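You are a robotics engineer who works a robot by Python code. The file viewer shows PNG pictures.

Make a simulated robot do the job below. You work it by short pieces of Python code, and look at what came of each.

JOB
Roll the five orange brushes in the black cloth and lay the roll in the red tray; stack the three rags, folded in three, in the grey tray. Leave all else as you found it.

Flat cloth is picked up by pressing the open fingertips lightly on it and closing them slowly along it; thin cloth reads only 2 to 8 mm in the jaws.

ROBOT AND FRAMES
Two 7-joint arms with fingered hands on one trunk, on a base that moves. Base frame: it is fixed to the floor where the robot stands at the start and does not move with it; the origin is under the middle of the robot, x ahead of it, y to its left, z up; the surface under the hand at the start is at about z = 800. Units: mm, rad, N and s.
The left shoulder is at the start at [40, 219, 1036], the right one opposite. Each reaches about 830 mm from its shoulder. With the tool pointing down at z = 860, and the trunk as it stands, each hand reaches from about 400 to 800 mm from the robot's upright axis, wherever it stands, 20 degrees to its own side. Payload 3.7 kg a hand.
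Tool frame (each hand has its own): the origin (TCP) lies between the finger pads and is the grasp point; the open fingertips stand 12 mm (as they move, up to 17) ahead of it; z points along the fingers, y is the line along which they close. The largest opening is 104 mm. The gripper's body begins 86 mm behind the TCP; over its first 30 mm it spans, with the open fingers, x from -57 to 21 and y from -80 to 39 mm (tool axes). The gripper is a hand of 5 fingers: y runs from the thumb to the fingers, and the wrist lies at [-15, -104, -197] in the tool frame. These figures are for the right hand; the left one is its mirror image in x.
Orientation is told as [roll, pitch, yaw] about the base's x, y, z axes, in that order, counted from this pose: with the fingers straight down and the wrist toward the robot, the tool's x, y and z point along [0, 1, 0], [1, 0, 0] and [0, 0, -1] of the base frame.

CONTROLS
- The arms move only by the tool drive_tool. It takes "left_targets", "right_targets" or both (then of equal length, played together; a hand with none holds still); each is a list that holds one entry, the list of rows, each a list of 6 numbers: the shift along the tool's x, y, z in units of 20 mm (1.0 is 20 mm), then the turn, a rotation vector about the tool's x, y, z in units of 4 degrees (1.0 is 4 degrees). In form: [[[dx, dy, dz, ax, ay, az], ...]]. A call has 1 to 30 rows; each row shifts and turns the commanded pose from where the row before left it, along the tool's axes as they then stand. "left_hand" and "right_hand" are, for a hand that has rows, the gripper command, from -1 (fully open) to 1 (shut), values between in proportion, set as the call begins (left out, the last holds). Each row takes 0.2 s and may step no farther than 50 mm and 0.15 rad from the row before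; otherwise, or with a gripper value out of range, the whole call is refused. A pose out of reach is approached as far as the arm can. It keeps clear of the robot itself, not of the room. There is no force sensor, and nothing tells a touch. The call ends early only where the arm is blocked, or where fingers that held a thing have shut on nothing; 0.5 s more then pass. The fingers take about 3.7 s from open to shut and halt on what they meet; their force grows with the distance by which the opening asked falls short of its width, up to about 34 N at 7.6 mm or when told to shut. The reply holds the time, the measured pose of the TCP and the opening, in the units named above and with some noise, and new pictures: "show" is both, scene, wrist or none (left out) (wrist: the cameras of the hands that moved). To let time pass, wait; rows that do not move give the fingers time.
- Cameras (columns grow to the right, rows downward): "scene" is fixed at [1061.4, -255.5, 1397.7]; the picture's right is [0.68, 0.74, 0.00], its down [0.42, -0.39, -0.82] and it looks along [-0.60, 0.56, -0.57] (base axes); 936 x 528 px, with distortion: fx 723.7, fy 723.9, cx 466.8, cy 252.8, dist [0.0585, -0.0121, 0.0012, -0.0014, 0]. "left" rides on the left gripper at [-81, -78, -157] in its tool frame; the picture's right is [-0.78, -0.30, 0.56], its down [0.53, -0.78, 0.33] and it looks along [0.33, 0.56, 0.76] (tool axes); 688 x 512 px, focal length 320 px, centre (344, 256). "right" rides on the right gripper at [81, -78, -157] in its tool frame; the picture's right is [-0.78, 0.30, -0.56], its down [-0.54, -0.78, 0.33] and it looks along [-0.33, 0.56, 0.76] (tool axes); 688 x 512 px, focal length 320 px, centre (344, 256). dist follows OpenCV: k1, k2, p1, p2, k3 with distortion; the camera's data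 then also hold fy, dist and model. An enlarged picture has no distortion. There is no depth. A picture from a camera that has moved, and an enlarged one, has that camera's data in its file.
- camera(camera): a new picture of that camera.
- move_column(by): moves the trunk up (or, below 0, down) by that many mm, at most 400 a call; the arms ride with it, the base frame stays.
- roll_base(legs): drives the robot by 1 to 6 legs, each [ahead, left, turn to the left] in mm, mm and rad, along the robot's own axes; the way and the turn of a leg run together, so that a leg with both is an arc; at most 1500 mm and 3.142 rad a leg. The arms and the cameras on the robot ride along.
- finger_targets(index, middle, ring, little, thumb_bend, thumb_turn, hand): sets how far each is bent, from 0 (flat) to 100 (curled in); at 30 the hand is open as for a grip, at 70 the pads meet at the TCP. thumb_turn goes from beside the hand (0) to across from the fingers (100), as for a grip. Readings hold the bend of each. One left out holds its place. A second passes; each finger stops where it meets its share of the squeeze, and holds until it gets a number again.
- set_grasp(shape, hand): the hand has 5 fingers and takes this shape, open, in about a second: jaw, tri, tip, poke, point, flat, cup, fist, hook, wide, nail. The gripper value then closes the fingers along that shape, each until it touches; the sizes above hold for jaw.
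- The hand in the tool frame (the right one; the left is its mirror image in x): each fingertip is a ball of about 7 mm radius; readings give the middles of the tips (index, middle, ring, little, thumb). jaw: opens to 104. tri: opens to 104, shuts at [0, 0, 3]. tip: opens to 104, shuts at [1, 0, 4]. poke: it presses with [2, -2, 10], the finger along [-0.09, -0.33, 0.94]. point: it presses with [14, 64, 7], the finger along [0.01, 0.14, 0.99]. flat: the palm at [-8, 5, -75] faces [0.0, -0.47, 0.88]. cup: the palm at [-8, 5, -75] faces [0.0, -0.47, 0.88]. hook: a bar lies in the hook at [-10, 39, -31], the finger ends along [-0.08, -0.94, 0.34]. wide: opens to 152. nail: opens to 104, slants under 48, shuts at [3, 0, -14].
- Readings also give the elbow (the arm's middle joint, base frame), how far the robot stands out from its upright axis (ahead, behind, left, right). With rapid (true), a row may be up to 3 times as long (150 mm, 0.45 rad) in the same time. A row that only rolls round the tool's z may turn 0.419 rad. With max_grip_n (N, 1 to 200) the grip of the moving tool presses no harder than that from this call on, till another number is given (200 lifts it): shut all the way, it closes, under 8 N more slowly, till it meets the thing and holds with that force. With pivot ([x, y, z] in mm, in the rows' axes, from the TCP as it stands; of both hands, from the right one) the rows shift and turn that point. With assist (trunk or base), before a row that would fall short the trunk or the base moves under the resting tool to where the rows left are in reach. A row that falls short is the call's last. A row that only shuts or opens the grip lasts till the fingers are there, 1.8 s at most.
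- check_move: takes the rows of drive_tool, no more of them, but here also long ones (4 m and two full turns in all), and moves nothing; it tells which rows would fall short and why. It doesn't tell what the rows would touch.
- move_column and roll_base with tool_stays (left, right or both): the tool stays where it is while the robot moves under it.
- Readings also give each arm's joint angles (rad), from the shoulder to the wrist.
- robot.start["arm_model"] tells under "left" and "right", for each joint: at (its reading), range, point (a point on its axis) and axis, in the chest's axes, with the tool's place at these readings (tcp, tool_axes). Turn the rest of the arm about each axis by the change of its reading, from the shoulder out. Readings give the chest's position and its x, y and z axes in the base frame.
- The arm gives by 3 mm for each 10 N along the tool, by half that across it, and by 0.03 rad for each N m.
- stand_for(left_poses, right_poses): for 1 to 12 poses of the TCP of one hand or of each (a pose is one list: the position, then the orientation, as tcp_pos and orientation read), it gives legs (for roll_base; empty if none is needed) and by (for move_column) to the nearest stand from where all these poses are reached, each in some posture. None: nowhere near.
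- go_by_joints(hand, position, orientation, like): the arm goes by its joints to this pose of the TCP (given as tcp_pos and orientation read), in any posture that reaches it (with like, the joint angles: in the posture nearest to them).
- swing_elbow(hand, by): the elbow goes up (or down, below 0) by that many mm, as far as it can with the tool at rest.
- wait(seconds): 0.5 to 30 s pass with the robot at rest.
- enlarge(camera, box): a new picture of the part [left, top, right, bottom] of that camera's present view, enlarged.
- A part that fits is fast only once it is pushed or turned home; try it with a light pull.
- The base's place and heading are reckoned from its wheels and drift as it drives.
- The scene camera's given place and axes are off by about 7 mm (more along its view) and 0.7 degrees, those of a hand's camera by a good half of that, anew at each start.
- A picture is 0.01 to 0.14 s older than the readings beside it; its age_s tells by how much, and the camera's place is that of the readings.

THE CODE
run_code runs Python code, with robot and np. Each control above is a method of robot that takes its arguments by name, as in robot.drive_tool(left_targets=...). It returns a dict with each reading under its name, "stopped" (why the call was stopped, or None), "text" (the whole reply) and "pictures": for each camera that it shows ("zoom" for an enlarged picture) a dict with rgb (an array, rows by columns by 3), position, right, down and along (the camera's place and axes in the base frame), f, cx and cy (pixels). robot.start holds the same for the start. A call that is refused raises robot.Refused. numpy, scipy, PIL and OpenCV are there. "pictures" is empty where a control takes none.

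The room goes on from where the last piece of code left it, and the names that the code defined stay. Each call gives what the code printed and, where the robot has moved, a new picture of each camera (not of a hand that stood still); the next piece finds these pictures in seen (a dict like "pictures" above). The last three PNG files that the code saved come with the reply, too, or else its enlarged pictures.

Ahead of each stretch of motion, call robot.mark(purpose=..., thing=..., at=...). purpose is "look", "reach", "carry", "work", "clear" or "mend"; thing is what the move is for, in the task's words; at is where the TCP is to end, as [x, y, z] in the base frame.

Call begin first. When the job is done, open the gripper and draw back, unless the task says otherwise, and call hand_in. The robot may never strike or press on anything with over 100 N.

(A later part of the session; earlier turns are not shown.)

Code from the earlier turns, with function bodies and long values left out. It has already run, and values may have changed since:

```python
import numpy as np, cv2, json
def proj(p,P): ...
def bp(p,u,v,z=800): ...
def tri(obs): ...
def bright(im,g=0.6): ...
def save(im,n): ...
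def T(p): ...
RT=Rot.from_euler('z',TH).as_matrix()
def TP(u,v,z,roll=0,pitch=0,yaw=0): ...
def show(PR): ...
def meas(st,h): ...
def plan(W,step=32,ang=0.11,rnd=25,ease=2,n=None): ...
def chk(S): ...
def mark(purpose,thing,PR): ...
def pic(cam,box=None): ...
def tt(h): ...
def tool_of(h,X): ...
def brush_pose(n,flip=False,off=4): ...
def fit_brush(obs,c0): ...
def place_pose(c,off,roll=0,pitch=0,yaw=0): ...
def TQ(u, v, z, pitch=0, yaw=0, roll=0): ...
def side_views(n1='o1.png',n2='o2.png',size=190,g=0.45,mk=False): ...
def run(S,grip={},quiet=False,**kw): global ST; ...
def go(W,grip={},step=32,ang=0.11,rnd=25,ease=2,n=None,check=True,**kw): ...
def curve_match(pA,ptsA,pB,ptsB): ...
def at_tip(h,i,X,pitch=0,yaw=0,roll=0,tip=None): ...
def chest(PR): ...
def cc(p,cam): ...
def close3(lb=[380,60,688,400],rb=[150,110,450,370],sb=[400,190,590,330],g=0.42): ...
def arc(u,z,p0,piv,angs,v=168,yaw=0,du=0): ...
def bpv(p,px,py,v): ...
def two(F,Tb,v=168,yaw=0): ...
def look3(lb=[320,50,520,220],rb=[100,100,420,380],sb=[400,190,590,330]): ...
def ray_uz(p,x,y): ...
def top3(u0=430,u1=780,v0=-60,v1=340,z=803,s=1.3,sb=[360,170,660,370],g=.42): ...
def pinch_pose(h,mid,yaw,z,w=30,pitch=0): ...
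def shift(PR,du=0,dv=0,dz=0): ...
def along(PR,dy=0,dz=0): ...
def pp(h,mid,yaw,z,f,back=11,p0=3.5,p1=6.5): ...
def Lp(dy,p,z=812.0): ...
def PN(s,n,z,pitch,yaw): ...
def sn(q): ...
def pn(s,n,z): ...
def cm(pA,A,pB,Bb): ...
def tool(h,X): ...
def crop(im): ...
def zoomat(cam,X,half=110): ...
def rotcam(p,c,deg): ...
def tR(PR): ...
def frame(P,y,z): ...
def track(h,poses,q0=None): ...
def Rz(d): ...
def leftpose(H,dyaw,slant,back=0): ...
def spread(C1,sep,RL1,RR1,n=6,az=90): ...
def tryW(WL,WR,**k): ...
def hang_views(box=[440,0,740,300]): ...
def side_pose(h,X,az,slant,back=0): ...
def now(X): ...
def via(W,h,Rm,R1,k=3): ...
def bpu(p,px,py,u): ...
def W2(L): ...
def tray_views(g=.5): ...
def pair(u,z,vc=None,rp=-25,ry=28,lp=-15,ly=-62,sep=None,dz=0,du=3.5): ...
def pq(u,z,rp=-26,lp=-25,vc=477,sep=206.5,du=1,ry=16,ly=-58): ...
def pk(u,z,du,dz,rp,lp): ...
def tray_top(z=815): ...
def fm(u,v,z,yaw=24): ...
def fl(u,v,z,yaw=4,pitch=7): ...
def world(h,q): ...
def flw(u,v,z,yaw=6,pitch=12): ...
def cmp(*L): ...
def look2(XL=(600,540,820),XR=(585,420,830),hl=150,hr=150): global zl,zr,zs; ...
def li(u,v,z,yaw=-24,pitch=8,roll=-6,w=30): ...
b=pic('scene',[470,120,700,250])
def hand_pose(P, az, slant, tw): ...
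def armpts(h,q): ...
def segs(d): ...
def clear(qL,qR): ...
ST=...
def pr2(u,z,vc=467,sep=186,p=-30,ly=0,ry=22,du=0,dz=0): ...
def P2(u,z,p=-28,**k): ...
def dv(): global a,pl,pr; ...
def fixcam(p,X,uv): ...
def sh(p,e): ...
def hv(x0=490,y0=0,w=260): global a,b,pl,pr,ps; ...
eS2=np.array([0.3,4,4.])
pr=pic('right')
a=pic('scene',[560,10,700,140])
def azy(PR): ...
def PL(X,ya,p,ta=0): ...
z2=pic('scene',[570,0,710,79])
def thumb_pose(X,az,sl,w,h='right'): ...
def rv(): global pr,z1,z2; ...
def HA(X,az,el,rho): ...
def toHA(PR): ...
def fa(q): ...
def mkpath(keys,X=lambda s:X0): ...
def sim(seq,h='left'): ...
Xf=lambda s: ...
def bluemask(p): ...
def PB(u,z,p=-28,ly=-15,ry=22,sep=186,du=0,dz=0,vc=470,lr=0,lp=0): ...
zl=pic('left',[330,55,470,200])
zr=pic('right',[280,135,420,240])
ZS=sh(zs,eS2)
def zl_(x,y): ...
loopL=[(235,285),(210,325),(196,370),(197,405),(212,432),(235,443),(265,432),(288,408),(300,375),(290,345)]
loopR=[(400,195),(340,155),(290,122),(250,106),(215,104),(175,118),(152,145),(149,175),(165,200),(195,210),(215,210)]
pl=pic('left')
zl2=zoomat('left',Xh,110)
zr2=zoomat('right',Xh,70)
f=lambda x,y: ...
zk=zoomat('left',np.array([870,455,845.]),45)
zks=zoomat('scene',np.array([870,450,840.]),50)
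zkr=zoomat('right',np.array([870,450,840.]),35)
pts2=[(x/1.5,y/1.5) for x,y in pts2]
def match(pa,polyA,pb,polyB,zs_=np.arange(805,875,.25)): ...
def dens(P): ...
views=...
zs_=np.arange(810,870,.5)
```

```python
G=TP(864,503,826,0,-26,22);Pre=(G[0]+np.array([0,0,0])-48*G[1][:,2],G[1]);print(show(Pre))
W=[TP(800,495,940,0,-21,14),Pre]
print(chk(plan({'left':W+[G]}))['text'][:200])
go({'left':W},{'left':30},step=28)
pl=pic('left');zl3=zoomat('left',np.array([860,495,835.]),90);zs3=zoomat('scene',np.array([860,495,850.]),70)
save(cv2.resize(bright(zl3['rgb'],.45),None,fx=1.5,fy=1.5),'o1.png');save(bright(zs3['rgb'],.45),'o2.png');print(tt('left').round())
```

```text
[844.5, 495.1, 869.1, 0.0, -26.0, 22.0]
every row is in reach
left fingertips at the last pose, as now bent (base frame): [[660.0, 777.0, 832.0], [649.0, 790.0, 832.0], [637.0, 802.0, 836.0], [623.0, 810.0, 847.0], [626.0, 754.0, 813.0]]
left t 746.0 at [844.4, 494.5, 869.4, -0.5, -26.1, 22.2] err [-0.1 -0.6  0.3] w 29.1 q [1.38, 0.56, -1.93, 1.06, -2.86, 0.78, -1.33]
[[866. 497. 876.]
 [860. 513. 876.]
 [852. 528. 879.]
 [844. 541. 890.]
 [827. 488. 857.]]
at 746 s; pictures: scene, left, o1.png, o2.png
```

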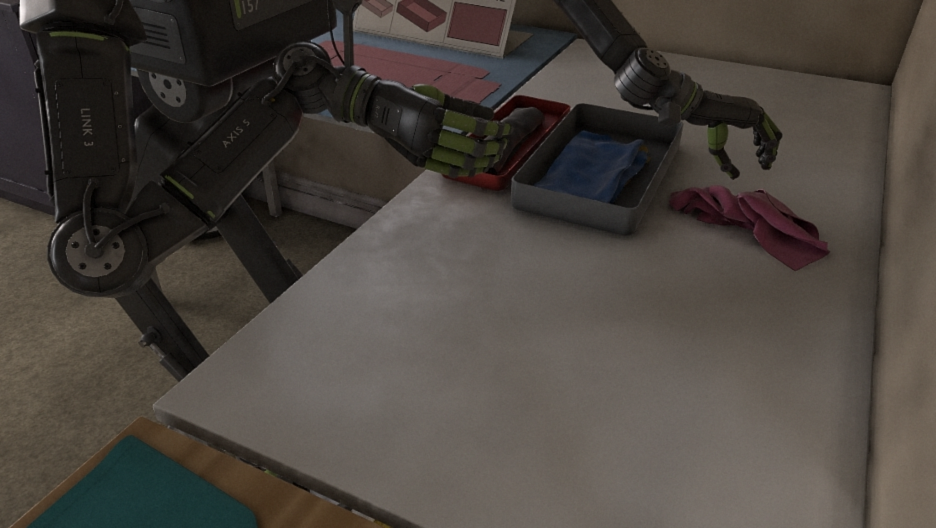

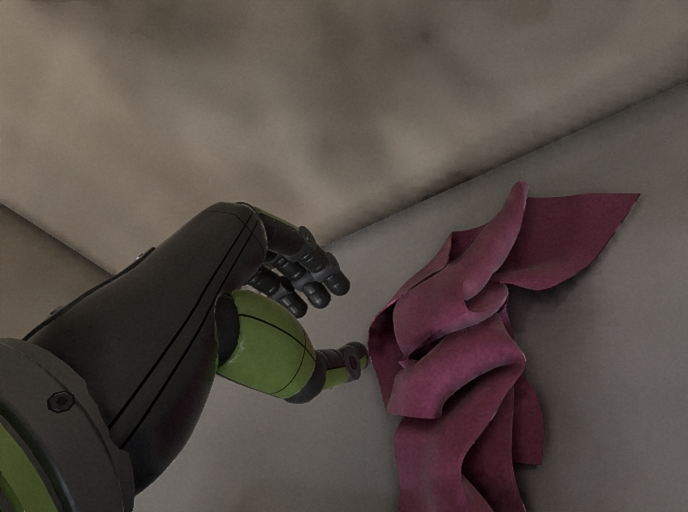

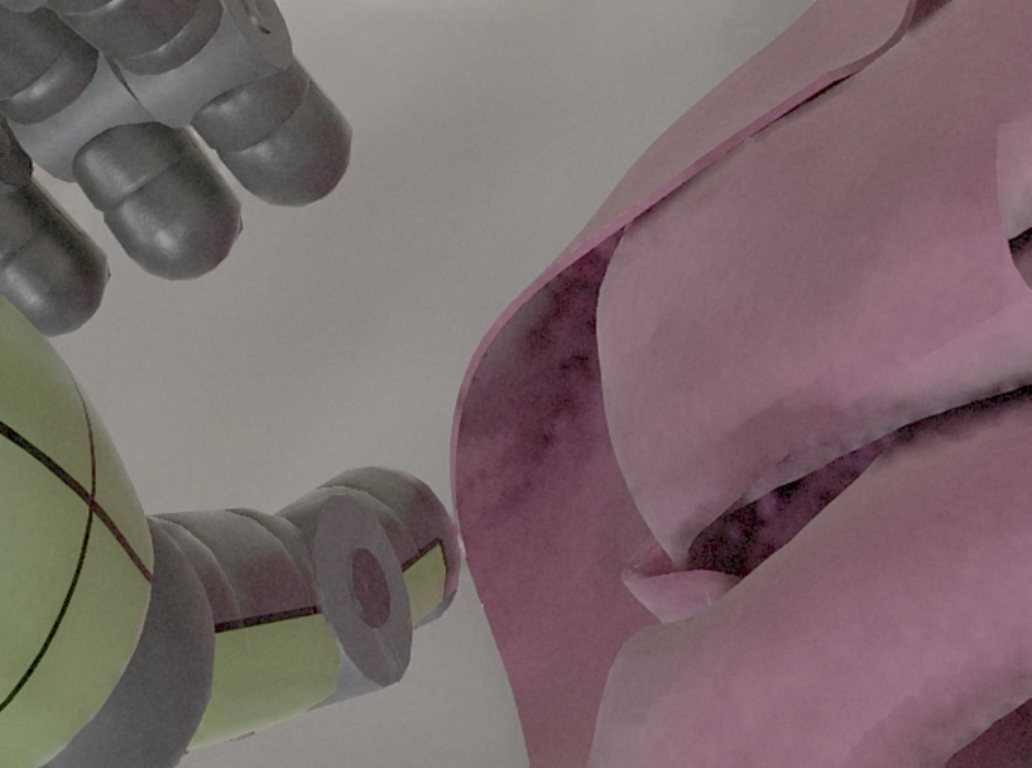

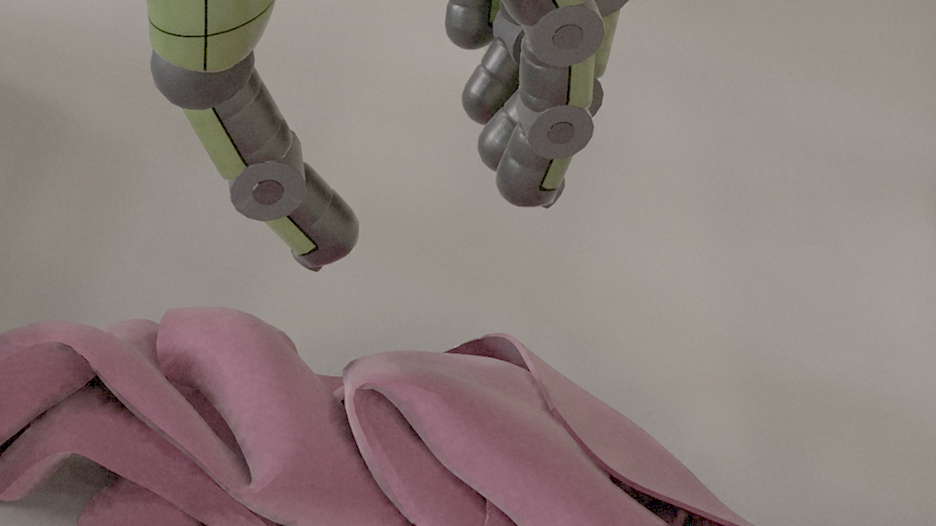

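```python
tp=tt('left');e1=fixcam(zs3,tp[0],(526,178));e2=fixcam(zs3,tp[4],(331,237));print(e1,e2);eS3=(e1+e2)/2
Z3=sh(zs3,eS3)
print(proj(zl3,tp)*1.5)
pts3=[(x/1.5,y/1.5) for x,y in [(850,70),(760,125),(680,180),(620,222),(560,265),(500,320),(468,380),(455,450),(458,520),(482,605)]]
sc=[(612,475),(580,445),(553,410),(532,370),(517,342),(497,334),(470,340),(445,352)]
match(zl3,pts3,Z3,sc);print()
match(zl3,pts3,zl2,[(249,157),(230,183),(213,205)]+pts2);print()
print('ridge');match(zl3,[(x/1.5,y/1.5) for x,y in [(600,290),(603,400),(630,490),(670,555)]],zl2,[(x/1.5,y/1.5) for x,y in [(280,370),(290,392),(310,420),(345,450),(372,480)]])
```

```text
[0.60887282 1.14521867 2.36580042] [-0.9450023   1.73369178  3.63707319]
[[ 300.42790729  143.74165285]
 [ 191.49799937  215.98062379]
 [  56.93801046  282.13477101]
 [-104.3390989   306.99075486]
 [ 383.81459401  543.85505822]]
[567.  47.] [[886.0, 449.0, 845.0], [866.0, 437.0, 864.0]]
[507.  83.] [[882.0, 460.0, 845.0], [867.0, 450.0, 859.0]]
[453. 120.] [[878.0, 471.0, 843.0], [869.0, 463.0, 853.0]]
[413. 148.] [[876.0, 479.0, 842.0], [870.0, 474.0, 848.0]]
[373. 177.] [[873.0, 489.0, 840.0]]
[333. 213.] [[873.0, 503.0, 833.0]]
[312. 253.] [[876.0, 519.0, 819.0], [867.0, 509.0, 830.0]]
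[303. 300.] [[861.0, 514.0, 824.0]]
[305. 347.] []
[321. 403.] []

[567.  47.] [[893.0, 453.0, 838.0]]
[507.  83.] [[884.0, 462.0, 842.0]]
[453. 120.] [[879.0, 471.0, 842.0]]
[413. 148.] [[874.0, 478.0, 843.0]]
[373. 177.] [[871.0, 487.0, 842.0]]
[333. 213.] [[869.0, 498.0, 838.0]]
[312. 253.] [[866.0, 508.0, 831.0]]
[303. 300.] [[862.0, 515.0, 823.0]]
[305. 347.] [[856.0, 517.0, 816.0]]
[321. 403.] [[848.0, 517.0, 810.0]]

ridge
[400. 193.] [[873.0, 487.0, 834.0]]
[402. 267.] [[859.0, 486.0, 831.0]]
[420. 327.] [[849.0, 482.0, 828.0]]
[447. 370.] [[845.0, 481.0, 820.0]]
at 746 s; pictures: none, as the robot has not moved
```

```python
G=TP(868,504,829,0,-26,22)
go({'left':[TP(860,502,850,0,-26,22),G]},step=16)
zl4=pic('left',[270,240,430,359+40]);zs4=zoomat('scene',np.array([860,495,850.]),70)
save(bright(zl4['rgb'],.4),'o1.png');save(bright(zs4['rgb'],.45),'o2.png');print(tt('left').round())
```

```text
left t 747.4 at [868.3, 502.4, 828.6, -0.5, -26.0, 22.2] err [ 0.3 -1.6 -0.4] w 29.1 q [1.27, 0.42, -1.92, 0.72, -2.87, 0.6, -1.32]
[[890. 505. 835.]
 [884. 521. 835.]
 [876. 536. 839.]
 [868. 549. 849.]
 [851. 496. 816.]]
at 747 s; pictures: scene, left, o1.png, o2.png
```

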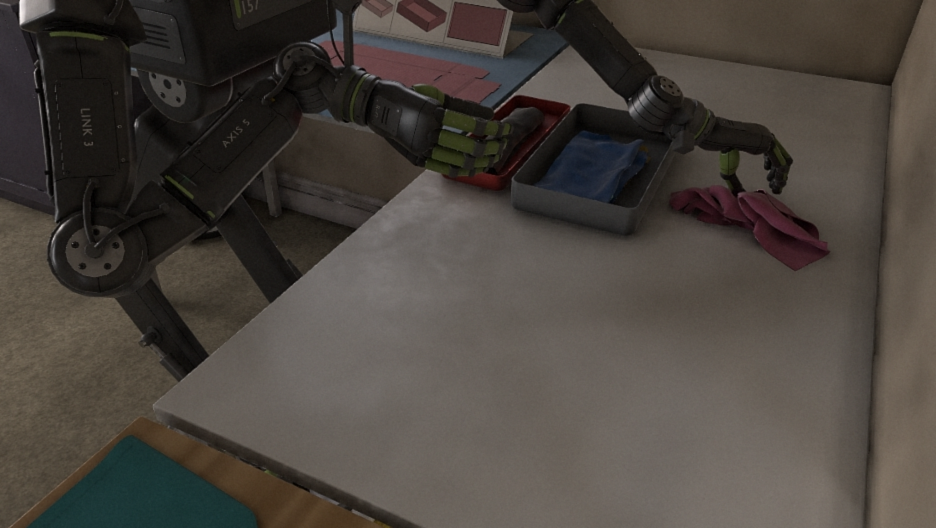

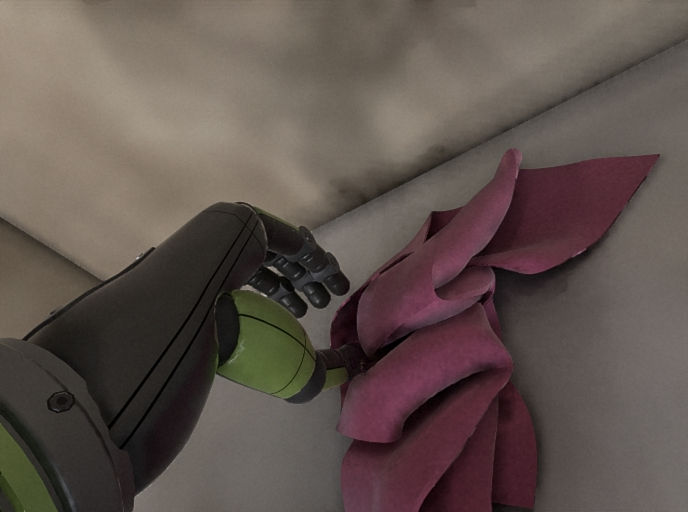

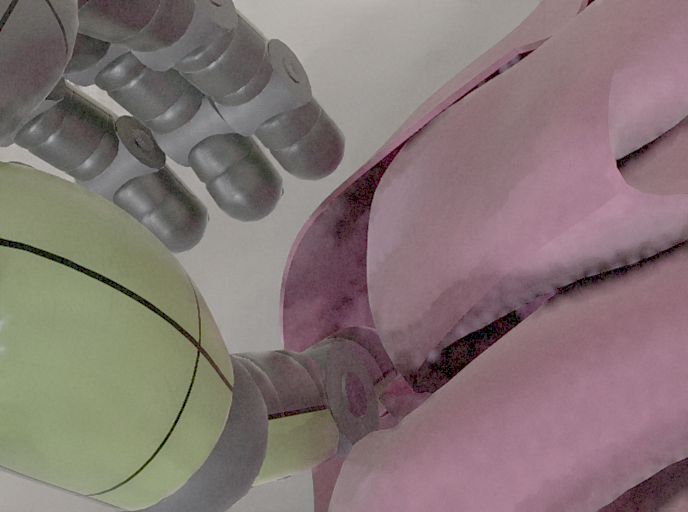

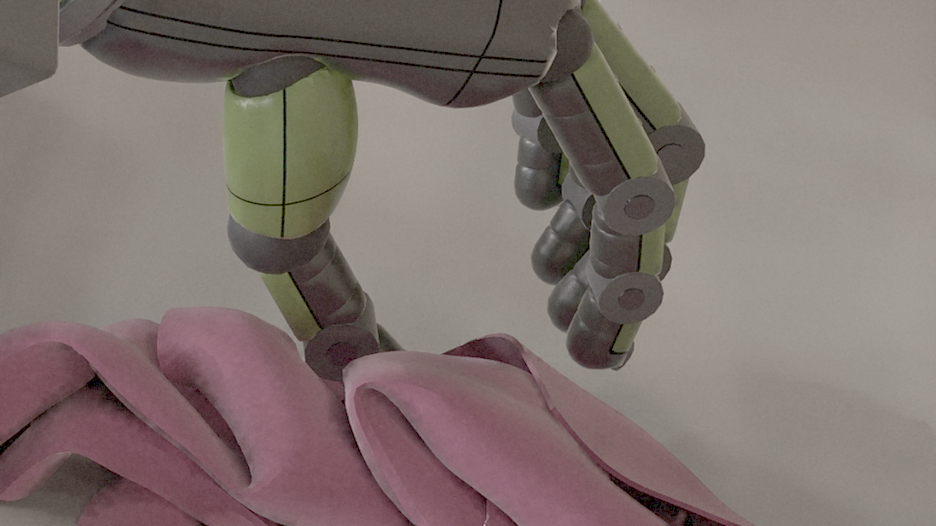

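```python
S=plan({'left':[TP(870,503,826,0,-26,22)]},n=2,ease=0);S['left']+=[S['left'][-1]]*5
run(S,{'left':0},max_grip_n=20)
W=[TP(864,498,880,0,-27,21),TP(850,470,990,0,-30,18)]
mark('carry','pink rag',TP(740,200,1290))
go({'left':W},step=26)
zl4=pic('left');zs4=pic('scene',[620,60,900,290])
save(bright(zl4['rgb'],.45),'o1.png');save(bright(zs4['rgb'],.45),'o2.png');print(ST['left_fingertips'])
```

```text
left t 749.3 at [869.4, 501.2, 826.1, -0.4, -26.1, 22.2] err [-0.6 -1.8  0.1] w 0.0 q [1.26, 0.4, -1.92, 0.69, -2.87, 0.59, -1.32]
left t 751.8 at [848.9, 469.5, 989.8, -0.2, -30.0, 18.1] err [-1.1 -0.5 -0.2] w 0.0 q [1.61, 0.65, -1.94, 1.29, -2.76, 0.87, -1.48]
[[-6.2, 2.3, 3.6], [11.0, 6.7, 6.6], [27.0, -0.2, 0.0], [42.8, 1.2, -12.0], [4.5, -1.6, 2.9]]
at 753 s; pictures: scene, left, o1.png, o2.png
```

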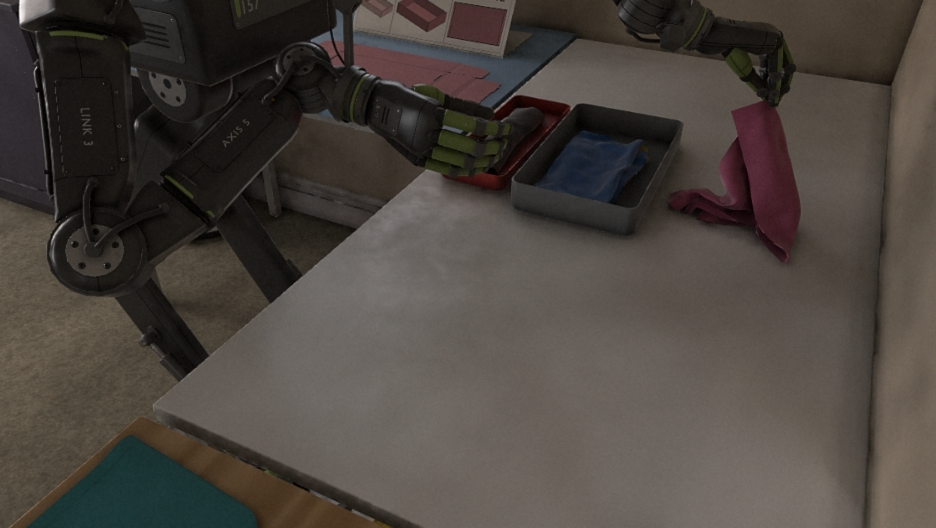

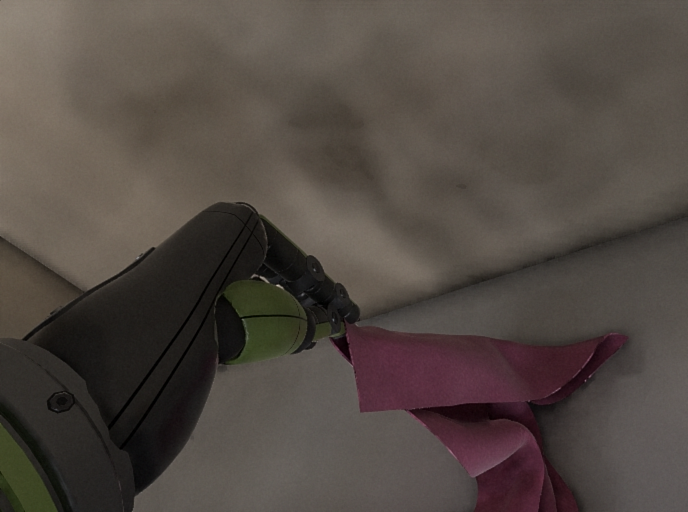

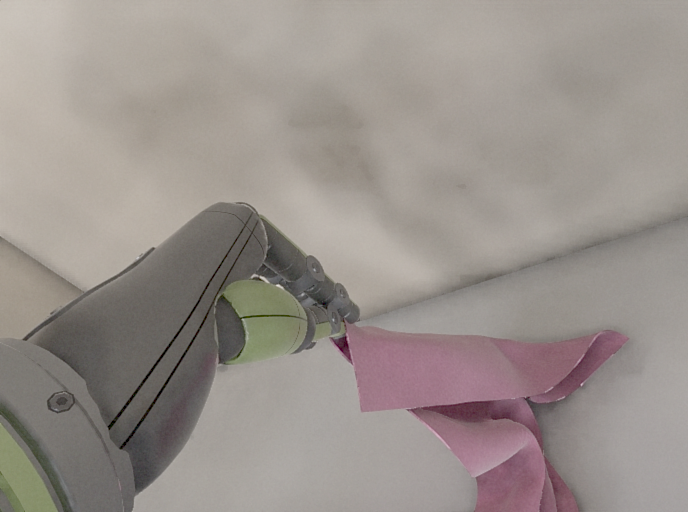

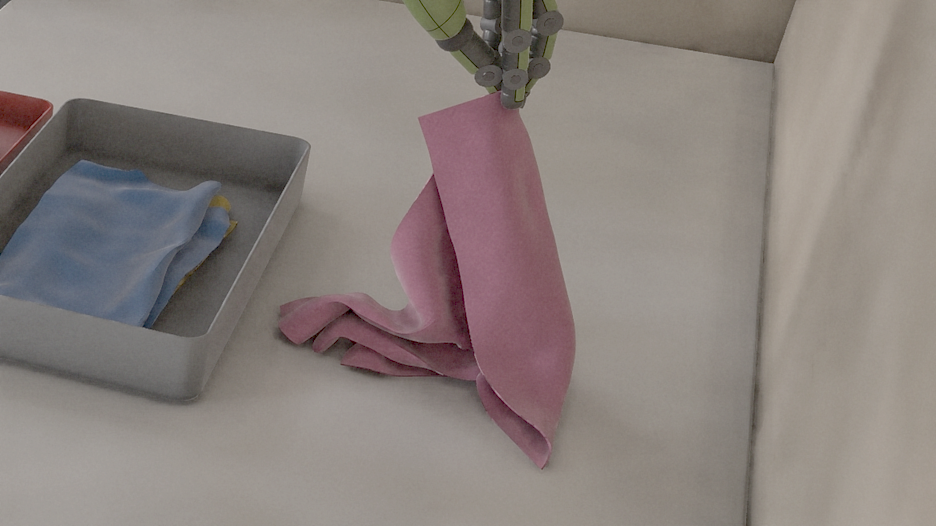

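```python
W=[TP(835,430,1100,0,-35,16),TP(815,350,1210,0,-40,14),TP(780,270,1262,0,-38,14),TP(735,235,1270,0,-36,14)]
S=plan({'left':W},step=30);Q,w,st=sim(S['left']);print(w,Q[-1].round(2),clear(Q[-1],ST['right_joint angles']))
mark('carry','pink rag',W[-1])
go({'left':W},step=30)
robot.wait(seconds=1.5)
hv(500,0,260)
```

```text
0.000579302392273333 [ 2.1   0.32 -1.7   1.59 -2.34  1.51 -1.62] [(258, 'cam', 'cam'), (265, 'fa', 'cam')]
left t 757.1 at [733.1, 235.9, 1270.9, -0.3, -36.3, 14.3] err [-1.9  0.9  0.9] w 0.0 q [2.1, 0.32, -1.7, 1.6, -2.34, 1.52, -1.61]
at 760 s; pictures: scene, left, o1.png, o2.png
```

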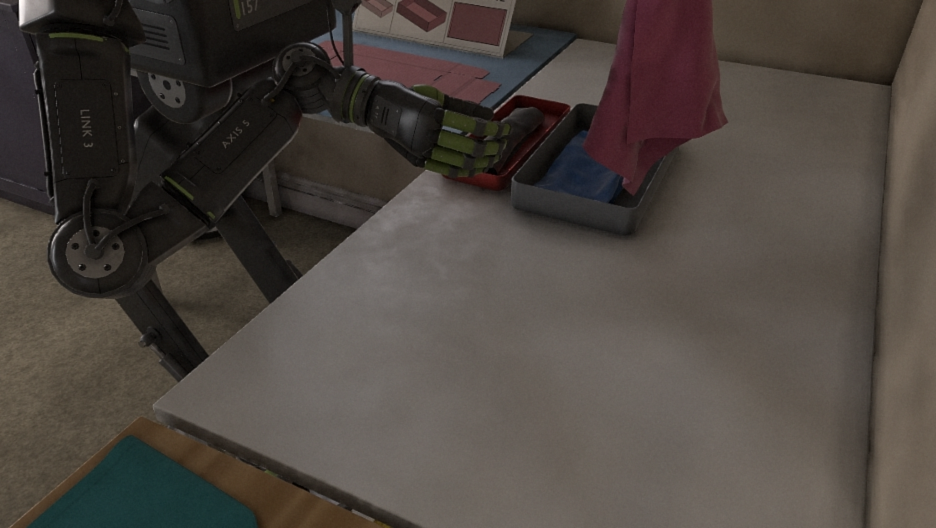

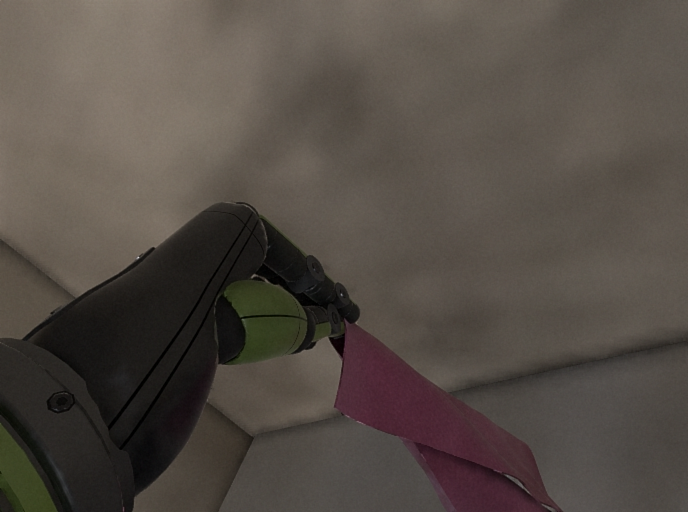

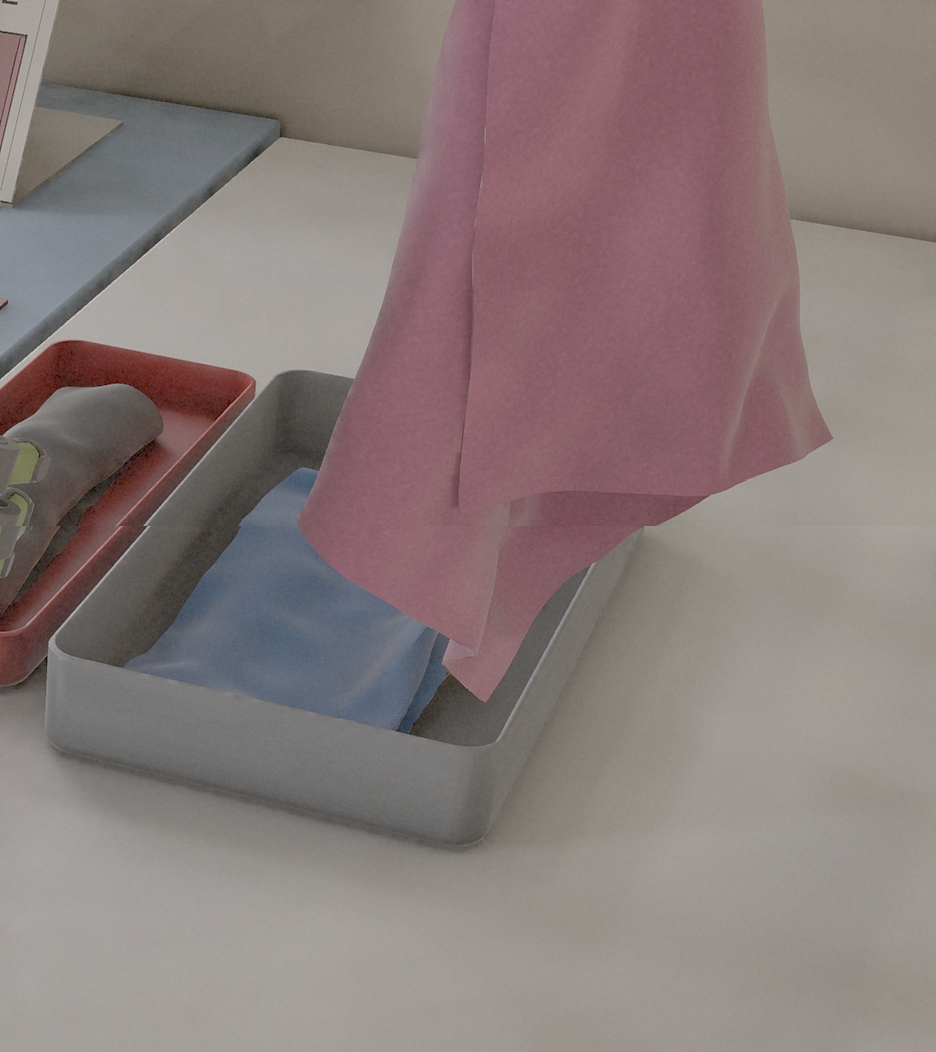

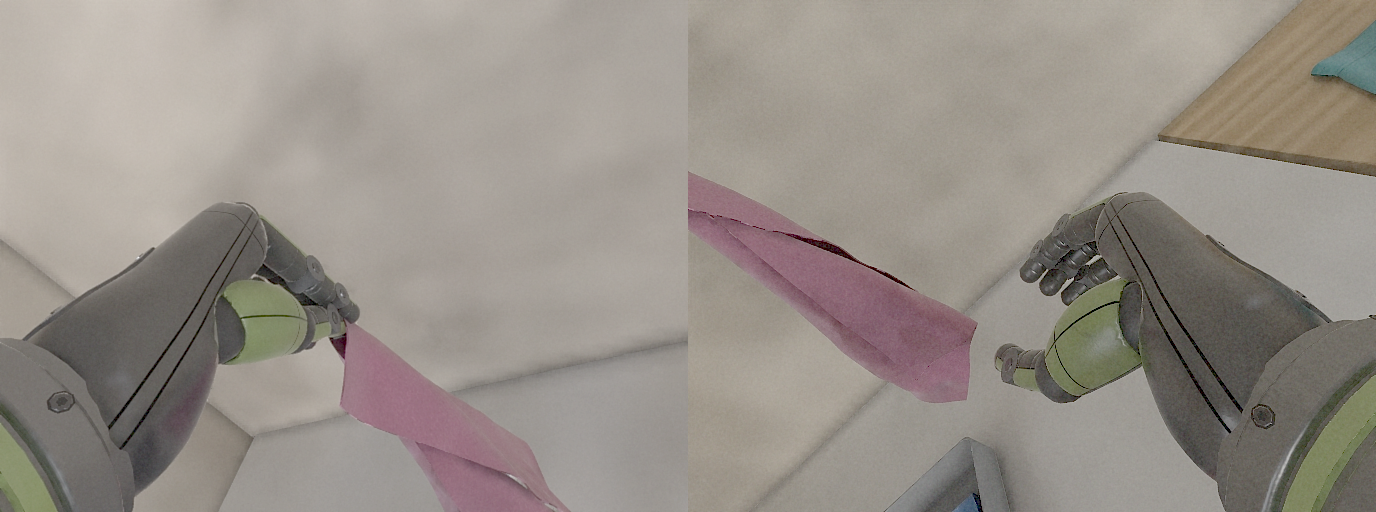

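```python
z1=pic('right',[0,160,320,398+20]);save(cv2.resize(bright(z1['rgb'],.4),None,fx=1.5,fy=1.5),'o1.png')
z3=pic('left',[320,310,590,511]);save(bright(z3['rgb'],.4),'o2.png')
A=sh(a,eS2);Bz=sh(b,eS2);G=T(meas(ST,'left')[0])
pts=np.array([bpv(A,459,505,v) for v in (160,180,200,220,240)]);print('K2',pts.round(),(proj(z1,pts)*1.5).round())
print('bottom',tri([(pr,976-688,322),(Bz,484,701-528)]),tri([(pr,976-688,322),(Bz,476,655-528)]),tri([(pr,966-688,400),(Bz,484,701-528)]),tri([(pr,966-688,400),(A,299,525)]))
```

```text
K2 [[ 730.  160. 1034.]
 [ 725.  180. 1024.]
 [ 720.  200. 1015.]
 [ 716.  220. 1005.]
 [ 711.  240.  995.]] [[802. 326.]
 [783. 388.]
 [764. 449.]
 [746. 509.]
 [728. 568.]]
bottom (array([742.92751031, 196.96139456, 956.17011905]), [8.2, 8.2]) (array([735.44944941, 196.2058185 , 966.83205889]), [2.2, 2.2]) (array([722.43715138, 281.31048379, 901.74345458]), [2.2, 2.2]) (array([653.06798376, 232.39277156, 971.97850308]), [6.0, 6.0])
at 766 s; pictures: o1.png, o2.png
```

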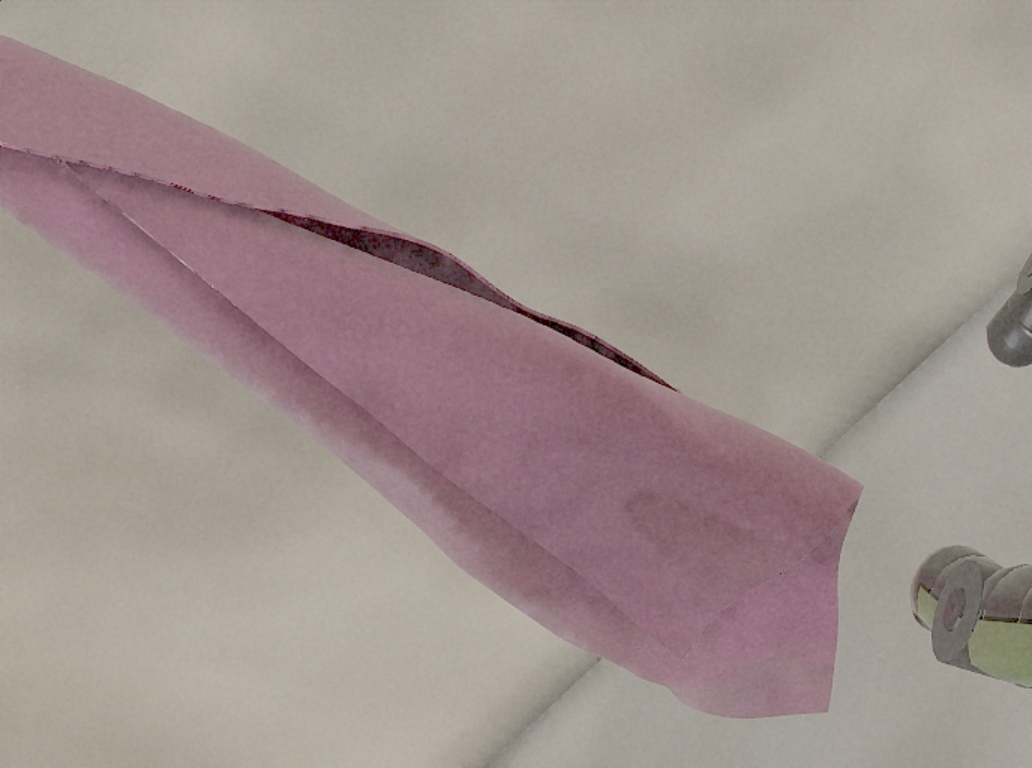

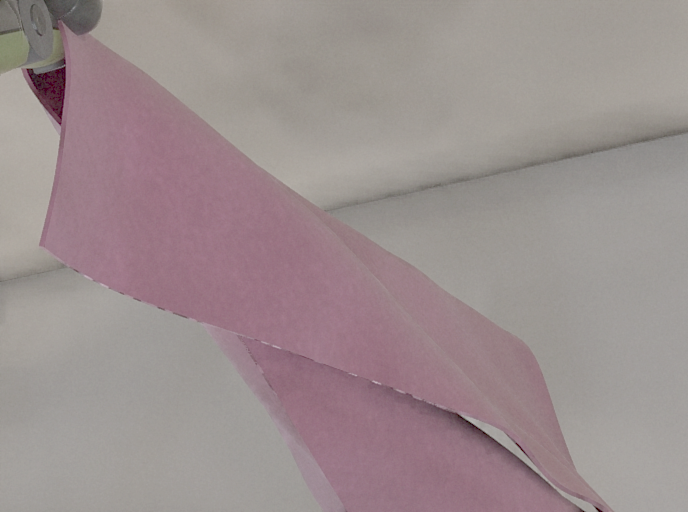

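```python
s1=pic('scene',[600,110,740,189]);save(bright(s1['rgb'],.4),'o1.png')
z4=pic('left',[480,420,600,509]);save(bright(z4['rgb'],.4),'o2.png')
print('far fold',tri([(z3,530,350),(A,831,437)]))
match(z3,[(530,350),(545,385),(560,430),(575,468),(595,495)],A,[(831,437),(780,466),(710,494),(620,493),(540,492),(459,505)],zs_=np.arange(950,1100,.25))
print('short edge');match(z3,[(300,355),(380,383),(460,414),(505,433),(540,465),(580,495)],A,[(493,0),(485,135),(475,240),(468,380),(459,505)],zs_=np.arange(950,1250,.25))
print('K4',tri([(z3,41,244),(pr,0,205)]))
```

```text
far fold (array([ 810.90323266,  236.28063191, 1033.12858315]), [21.6, 21.6])
[530 350] [[793.0, 229.0, 1023.0]]
[545 385] [[781.0, 227.0, 1022.0]]
[560 430] [[768.0, 225.0, 1019.0]]
[575 468] [[757.0, 223.0, 1018.0]]
[595 495] [[749.0, 219.0, 1018.0]]
short edge
[300 355] []
[380 383] [[706.0, 213.0, 1166.0]]
[460 414] [[710.0, 205.0, 1144.0]]
[505 433] [[712.0, 201.0, 1131.0]]
[540 465] [[713.0, 200.0, 1114.0]]
[580 495] [[714.0, 198.0, 1096.0]]
K4 (array([ 714.09787163,  253.43985574, 1225.95294156]), [14.0, 14.0])
at 771 s; pictures: o1.png, o2.png
```

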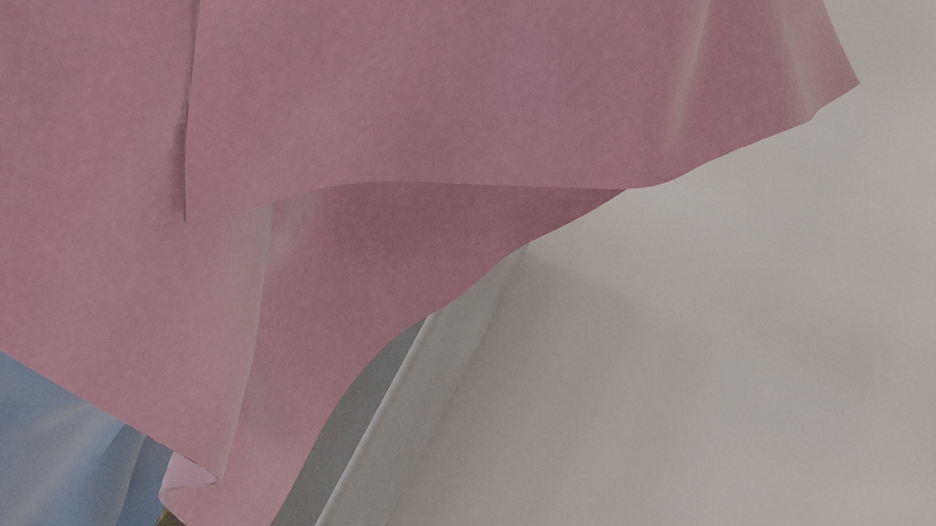

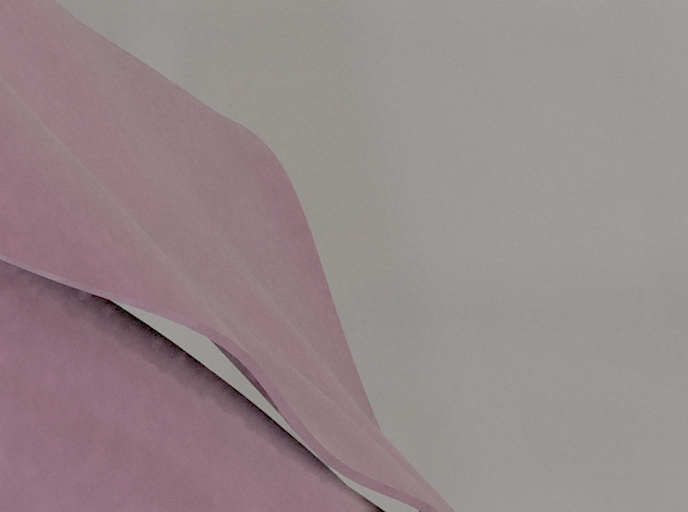

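```python
W=[thumb_pose((670,125,1015),62,-5,56),thumb_pose((748,175,1000),80,-22,56),thumb_pose((756,240,1000),85,-25,56)]
S=plan({'right':W},step=24);Q,w,st=sim(S['right'],'right');print(show(W[-1]),w,Q[-1].round(2),clear(ST['left_joint angles'],Q[-1]),armpts('right',Q[-1]))
mark('reach','pink rag',thumb_pose((740,200,1030),65,-20,0))
go({'right':W},{'right':56},step=24)
def rv(box=[610,100,770,190]):
    global pr,z1,z2
    pr=pic('right');z1=pic('right',[200,200,460,393+30]);z2=pic('scene',box)
    save(bright(z1['rgb'],.38),'o1.png');save(bright(z2['rgb'],.45),'o2.png');print(tt('right').round(1))
rv()
```

```text
[790.6, 233.6, 998.4, 115.0, 0.0, -5.0] 0.0003343611535472832 [ 0.83 -0.1  -0.41  0.49 -0.45  0.78  2.56] [(348, 'hand', 'cam'), (362, 'hand', 'hand')] {'sh': array([ 159.50333292,  -44.68939757, 1195.38884824]), 'el': array([404.29365583,  -4.01335201, 996.8497975 ]), 'wr': array([671.4569922 ,  71.02225902, 901.36200691]), 'pal': array([765.16444117, 172.15457982, 968.83065621]), 'tcp': array([790.62409   , 233.6153616 , 998.41061152]), 'cam': array([ 697.51942399,   64.55279499, 1005.48275456])}
right t 774.3 at [789.5, 232.9, 1000.1, 115.1, 0.1, -5.3] err [-1.1 -0.7  1.7] w 55.2 q [0.82, -0.05, -0.58, 0.56, -0.25, 0.73, 2.51]
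[[ 824.8  231.2 1006.8]
 [ 825.   237.9  991.8]
 [ 826.   242.3  974.7]
 [ 826.9  236.7  956.1]
 [ 754.1  239.  1001.4]]
at 775 s; pictures: scene, right, o1.png, o2.png
```

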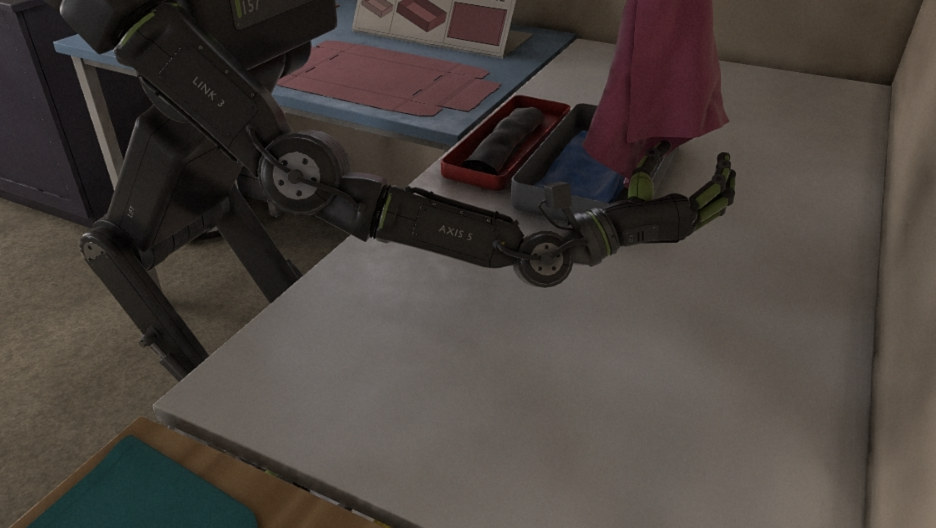

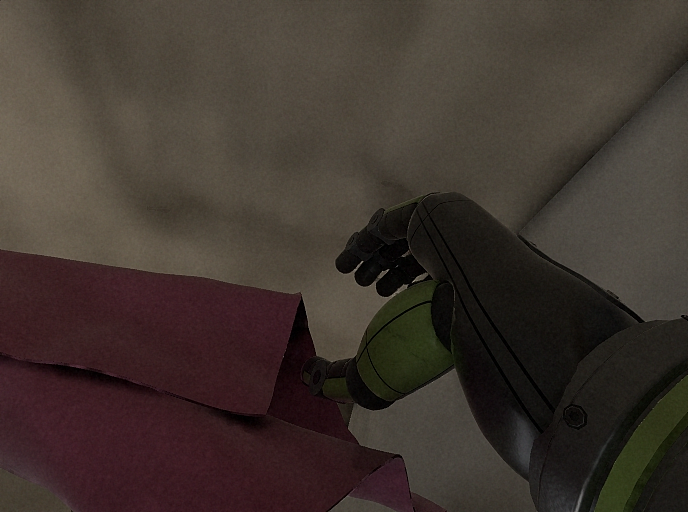

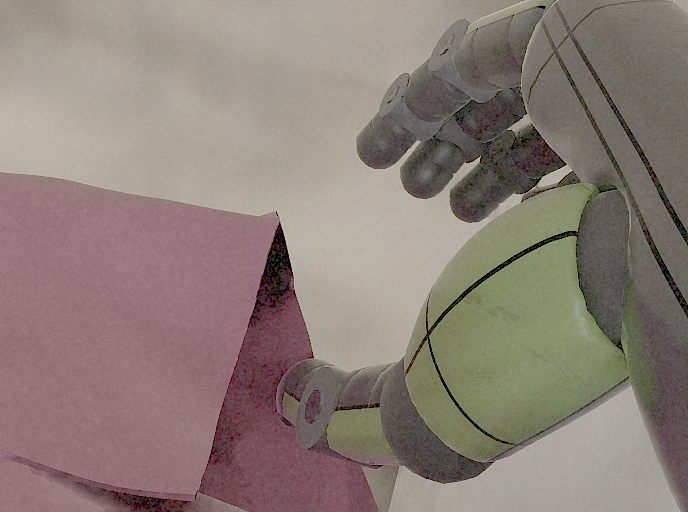

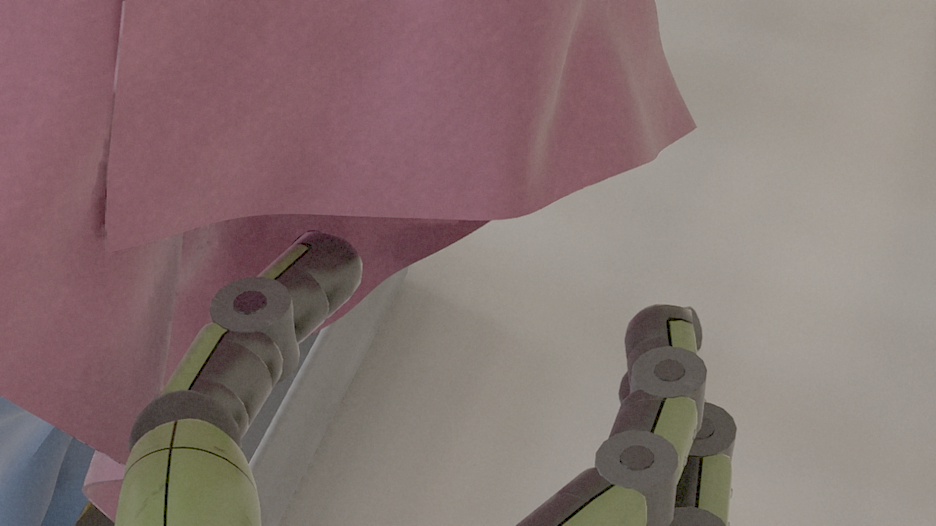

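```python
tp=tt('right');e1=fixcam(z2,tp[4],(327,263));e2=fixcam(z2,tp[0],(660,338));print(e1,e2);eS4=(e1+e2)/2
Z=sh(z2,eS4);print(proj(z1,tp).round())
print('K2',tri([(z1,196,500),(Z,108,252)]),'far',tri([(z1,277,212),(Z,696,126)]))
low=[(196,500),(205,465),(217,420),(235,365),(255,300),(270,250),(280,220)]
match(Z,[(150,242),(200,226),(250,216),(300,214),(400,217),(500,219),(570,195),(650,162)],z1,low,zs_=np.arange(990,1060,.1))
print('fold');match(Z,[(182,240),(172,320),(165,385)],pr,[(268,415),(320,433),(400,457)],zs_=np.arange(940,1060,.1))
```

```text
[-4.30734163  1.809141    5.46472364] [-4.17273935  3.17593702  7.55044888]
[[376. 145.]
 [420. 175.]
 [470. 200.]
 [536. 210.]
 [308. 395.]]
K2 (array([ 717.61788709,  198.53588083, 1013.63984615]), [0.7, 0.7]) far (array([ 818.48178787,  276.47987903, 1031.55102174]), [1.5, 1.5])
[150 242] [[724.0, 207.0, 1014.0]]
[200 226] [[731.0, 216.0, 1016.0]]
[250 216] [[740.0, 222.0, 1017.0]]
[300 214] [[749.0, 226.0, 1019.0]]
[400 217] [[769.0, 229.0, 1021.0]]
[500 219] [[788.0, 233.0, 1023.0]]
[570 195] [[799.0, 247.0, 1025.0]]
[650 162] [[811.0, 267.0, 1027.0]]
fold
[182 240] [[725.0, 229.0, 1006.0]]
[172 320] [[726.0, 229.0, 987.0]]
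[165 385] [[727.0, 229.0, 972.0]]
at 775 s; pictures: none, as the robot has not moved
```

```python
W=[thumb_pose((754,248,1008),84,-25,56),thumb_pose((753,246,1023),83,-25,56),thumb_pose((750,228,1030),76,-24,56),thumb_pose((747,208,1031),68,-22,56)]
go({'right':W},step=11,ang=.07,rnd=6)
rv([600,90,760,180])
```

```text
right t 782.3 at [776.1, 190.3, 1031.2, 112.1, 0.1, -22.2] err [-2.1 -1.4  1.6] w 55.2 q [0.55, 0.03, -0.45, 1.18, -0.17, 0.23, 2.26]
[[ 809.5  178.8 1037.8]
 [ 811.4  184.4 1022.4]
 [ 813.2  187.5 1005.2]
 [ 812.1  181.   986.9]
 [ 744.   206.5 1032.3]]
at 783 s; pictures: scene, right, o1.png, o2.png
```

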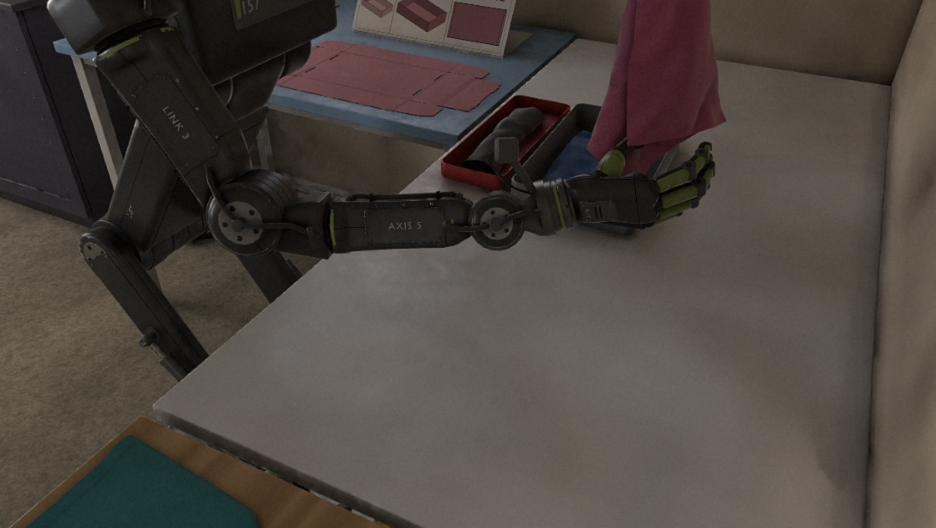

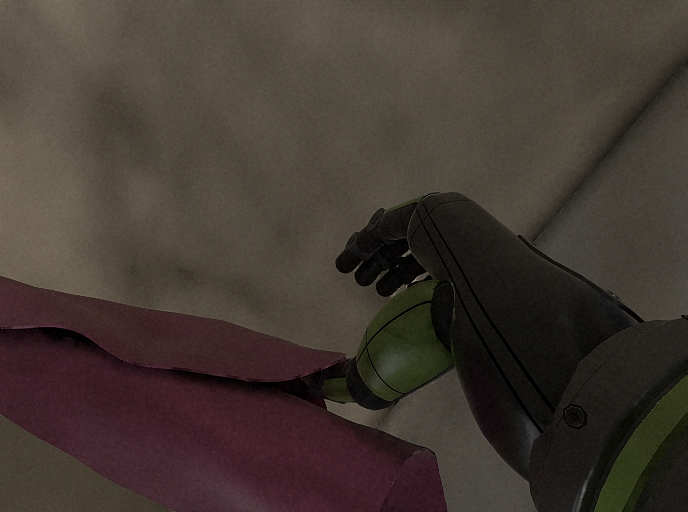

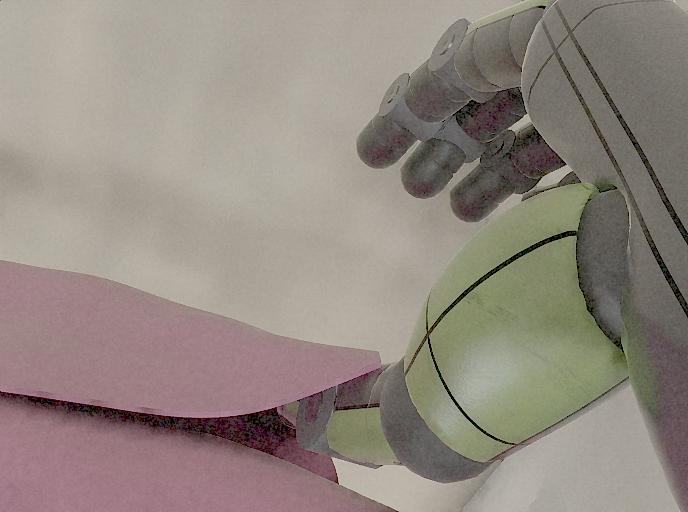

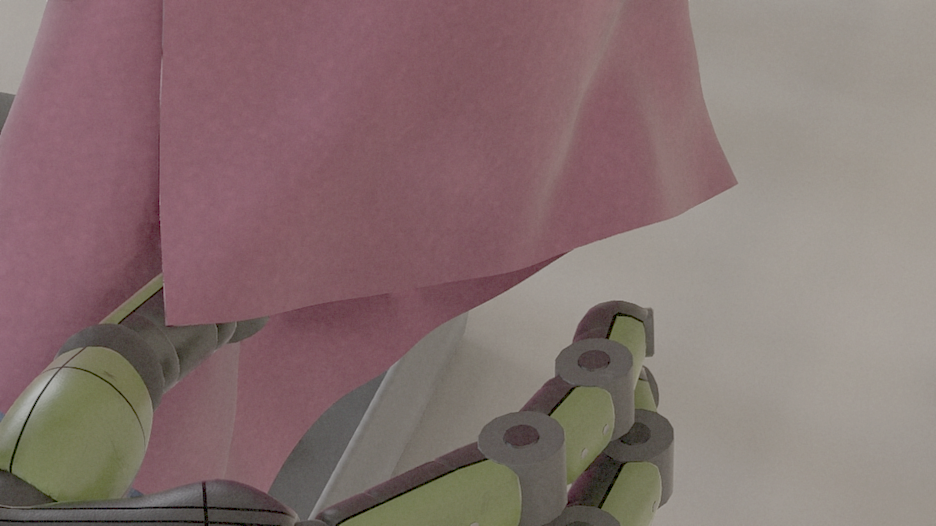

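```python
def corner_report(uvR,uvS,lowS=None,upS=None,upR=None):
    Z=sh(z2,eS4);K,e=tri([(z1,*uvR),(Z,*uvS)]);P,R=meas(ST,'right');Rt=RT.T@R
    print('corner',K.round(1),e,'tool',(Rt.T@(K-T(P))).round(1),'thumb px',proj(Z,tt('right')[[4,0]]).round())
    if upS: match(Z,upS,z1,upR,zs_=np.arange(990,1120,.1))
    return K
K=corner_report((379,352),(168,325),upS=[(164,280),(162,230),(160,170),(161,100)],upR=[(379,352),(381,366),(335,386),(280,406),(230,415),(170,415),(90,405),(0,393)])
print(tri([(z1,381,366),(sh(z2,eS4),168,325)]))
z5=pic('right',[290,320,390,410]);save(bright(z5['rgb'],.35),'o1.png')
```

```text
corner [ 726.4  163.8 1026.7] [1.1, 1.1] tool [ 12.1 -36.  -41.9] thumb px [[317. 241.]
 [618. 339.]]
[164 280] [[722.0, 173.0, 1033.0]]
[162 230] [[719.0, 179.0, 1041.0]]
[160 170] [[715.0, 183.0, 1051.0]]
[161 100] [[713.0, 186.0, 1064.0]]
(array([ 725.75431881,  166.44743574, 1025.35470078]), [1.1, 1.1])
at 787 s; pictures: o1.png
```

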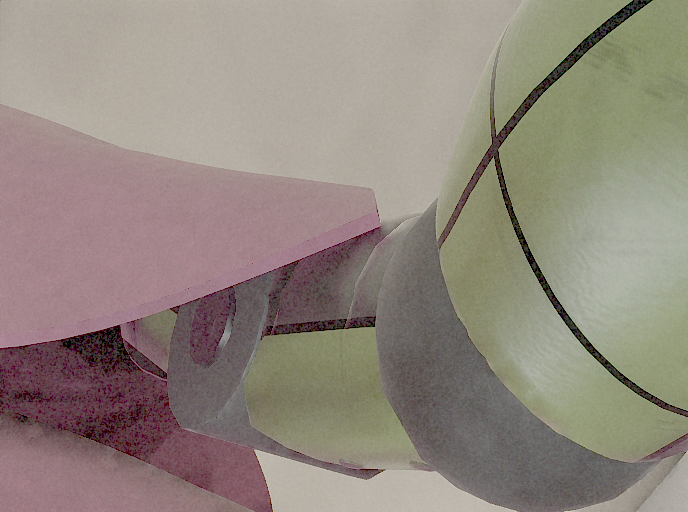

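```python
W=[thumb_pose((743,200,1030),58,-17,56),thumb_pose((736,190,1030),52,-13,56)]
go({'right':W},step=8,ang=.06,rnd=6)
rv([590,90,750,180])
```

```text
right t 789.3 at [759.8, 164.1, 1031.1, 103.0, -0.1, -38.4] err [-1.6 -1.5  1.9] w 55.2 q [0.35, -0.12, -0.26, 1.5, -0.35, -0.12, 2.02]
[[ 789.3  144.5 1037.5]
 [ 791.1  147.5 1021.4]
 [ 792.1  147.7 1003.8]
 [ 787.5  139.4  986.7]
 [ 733.5  188.7 1031.6]]
at 790 s; pictures: scene, right, o1.png, o2.png
```

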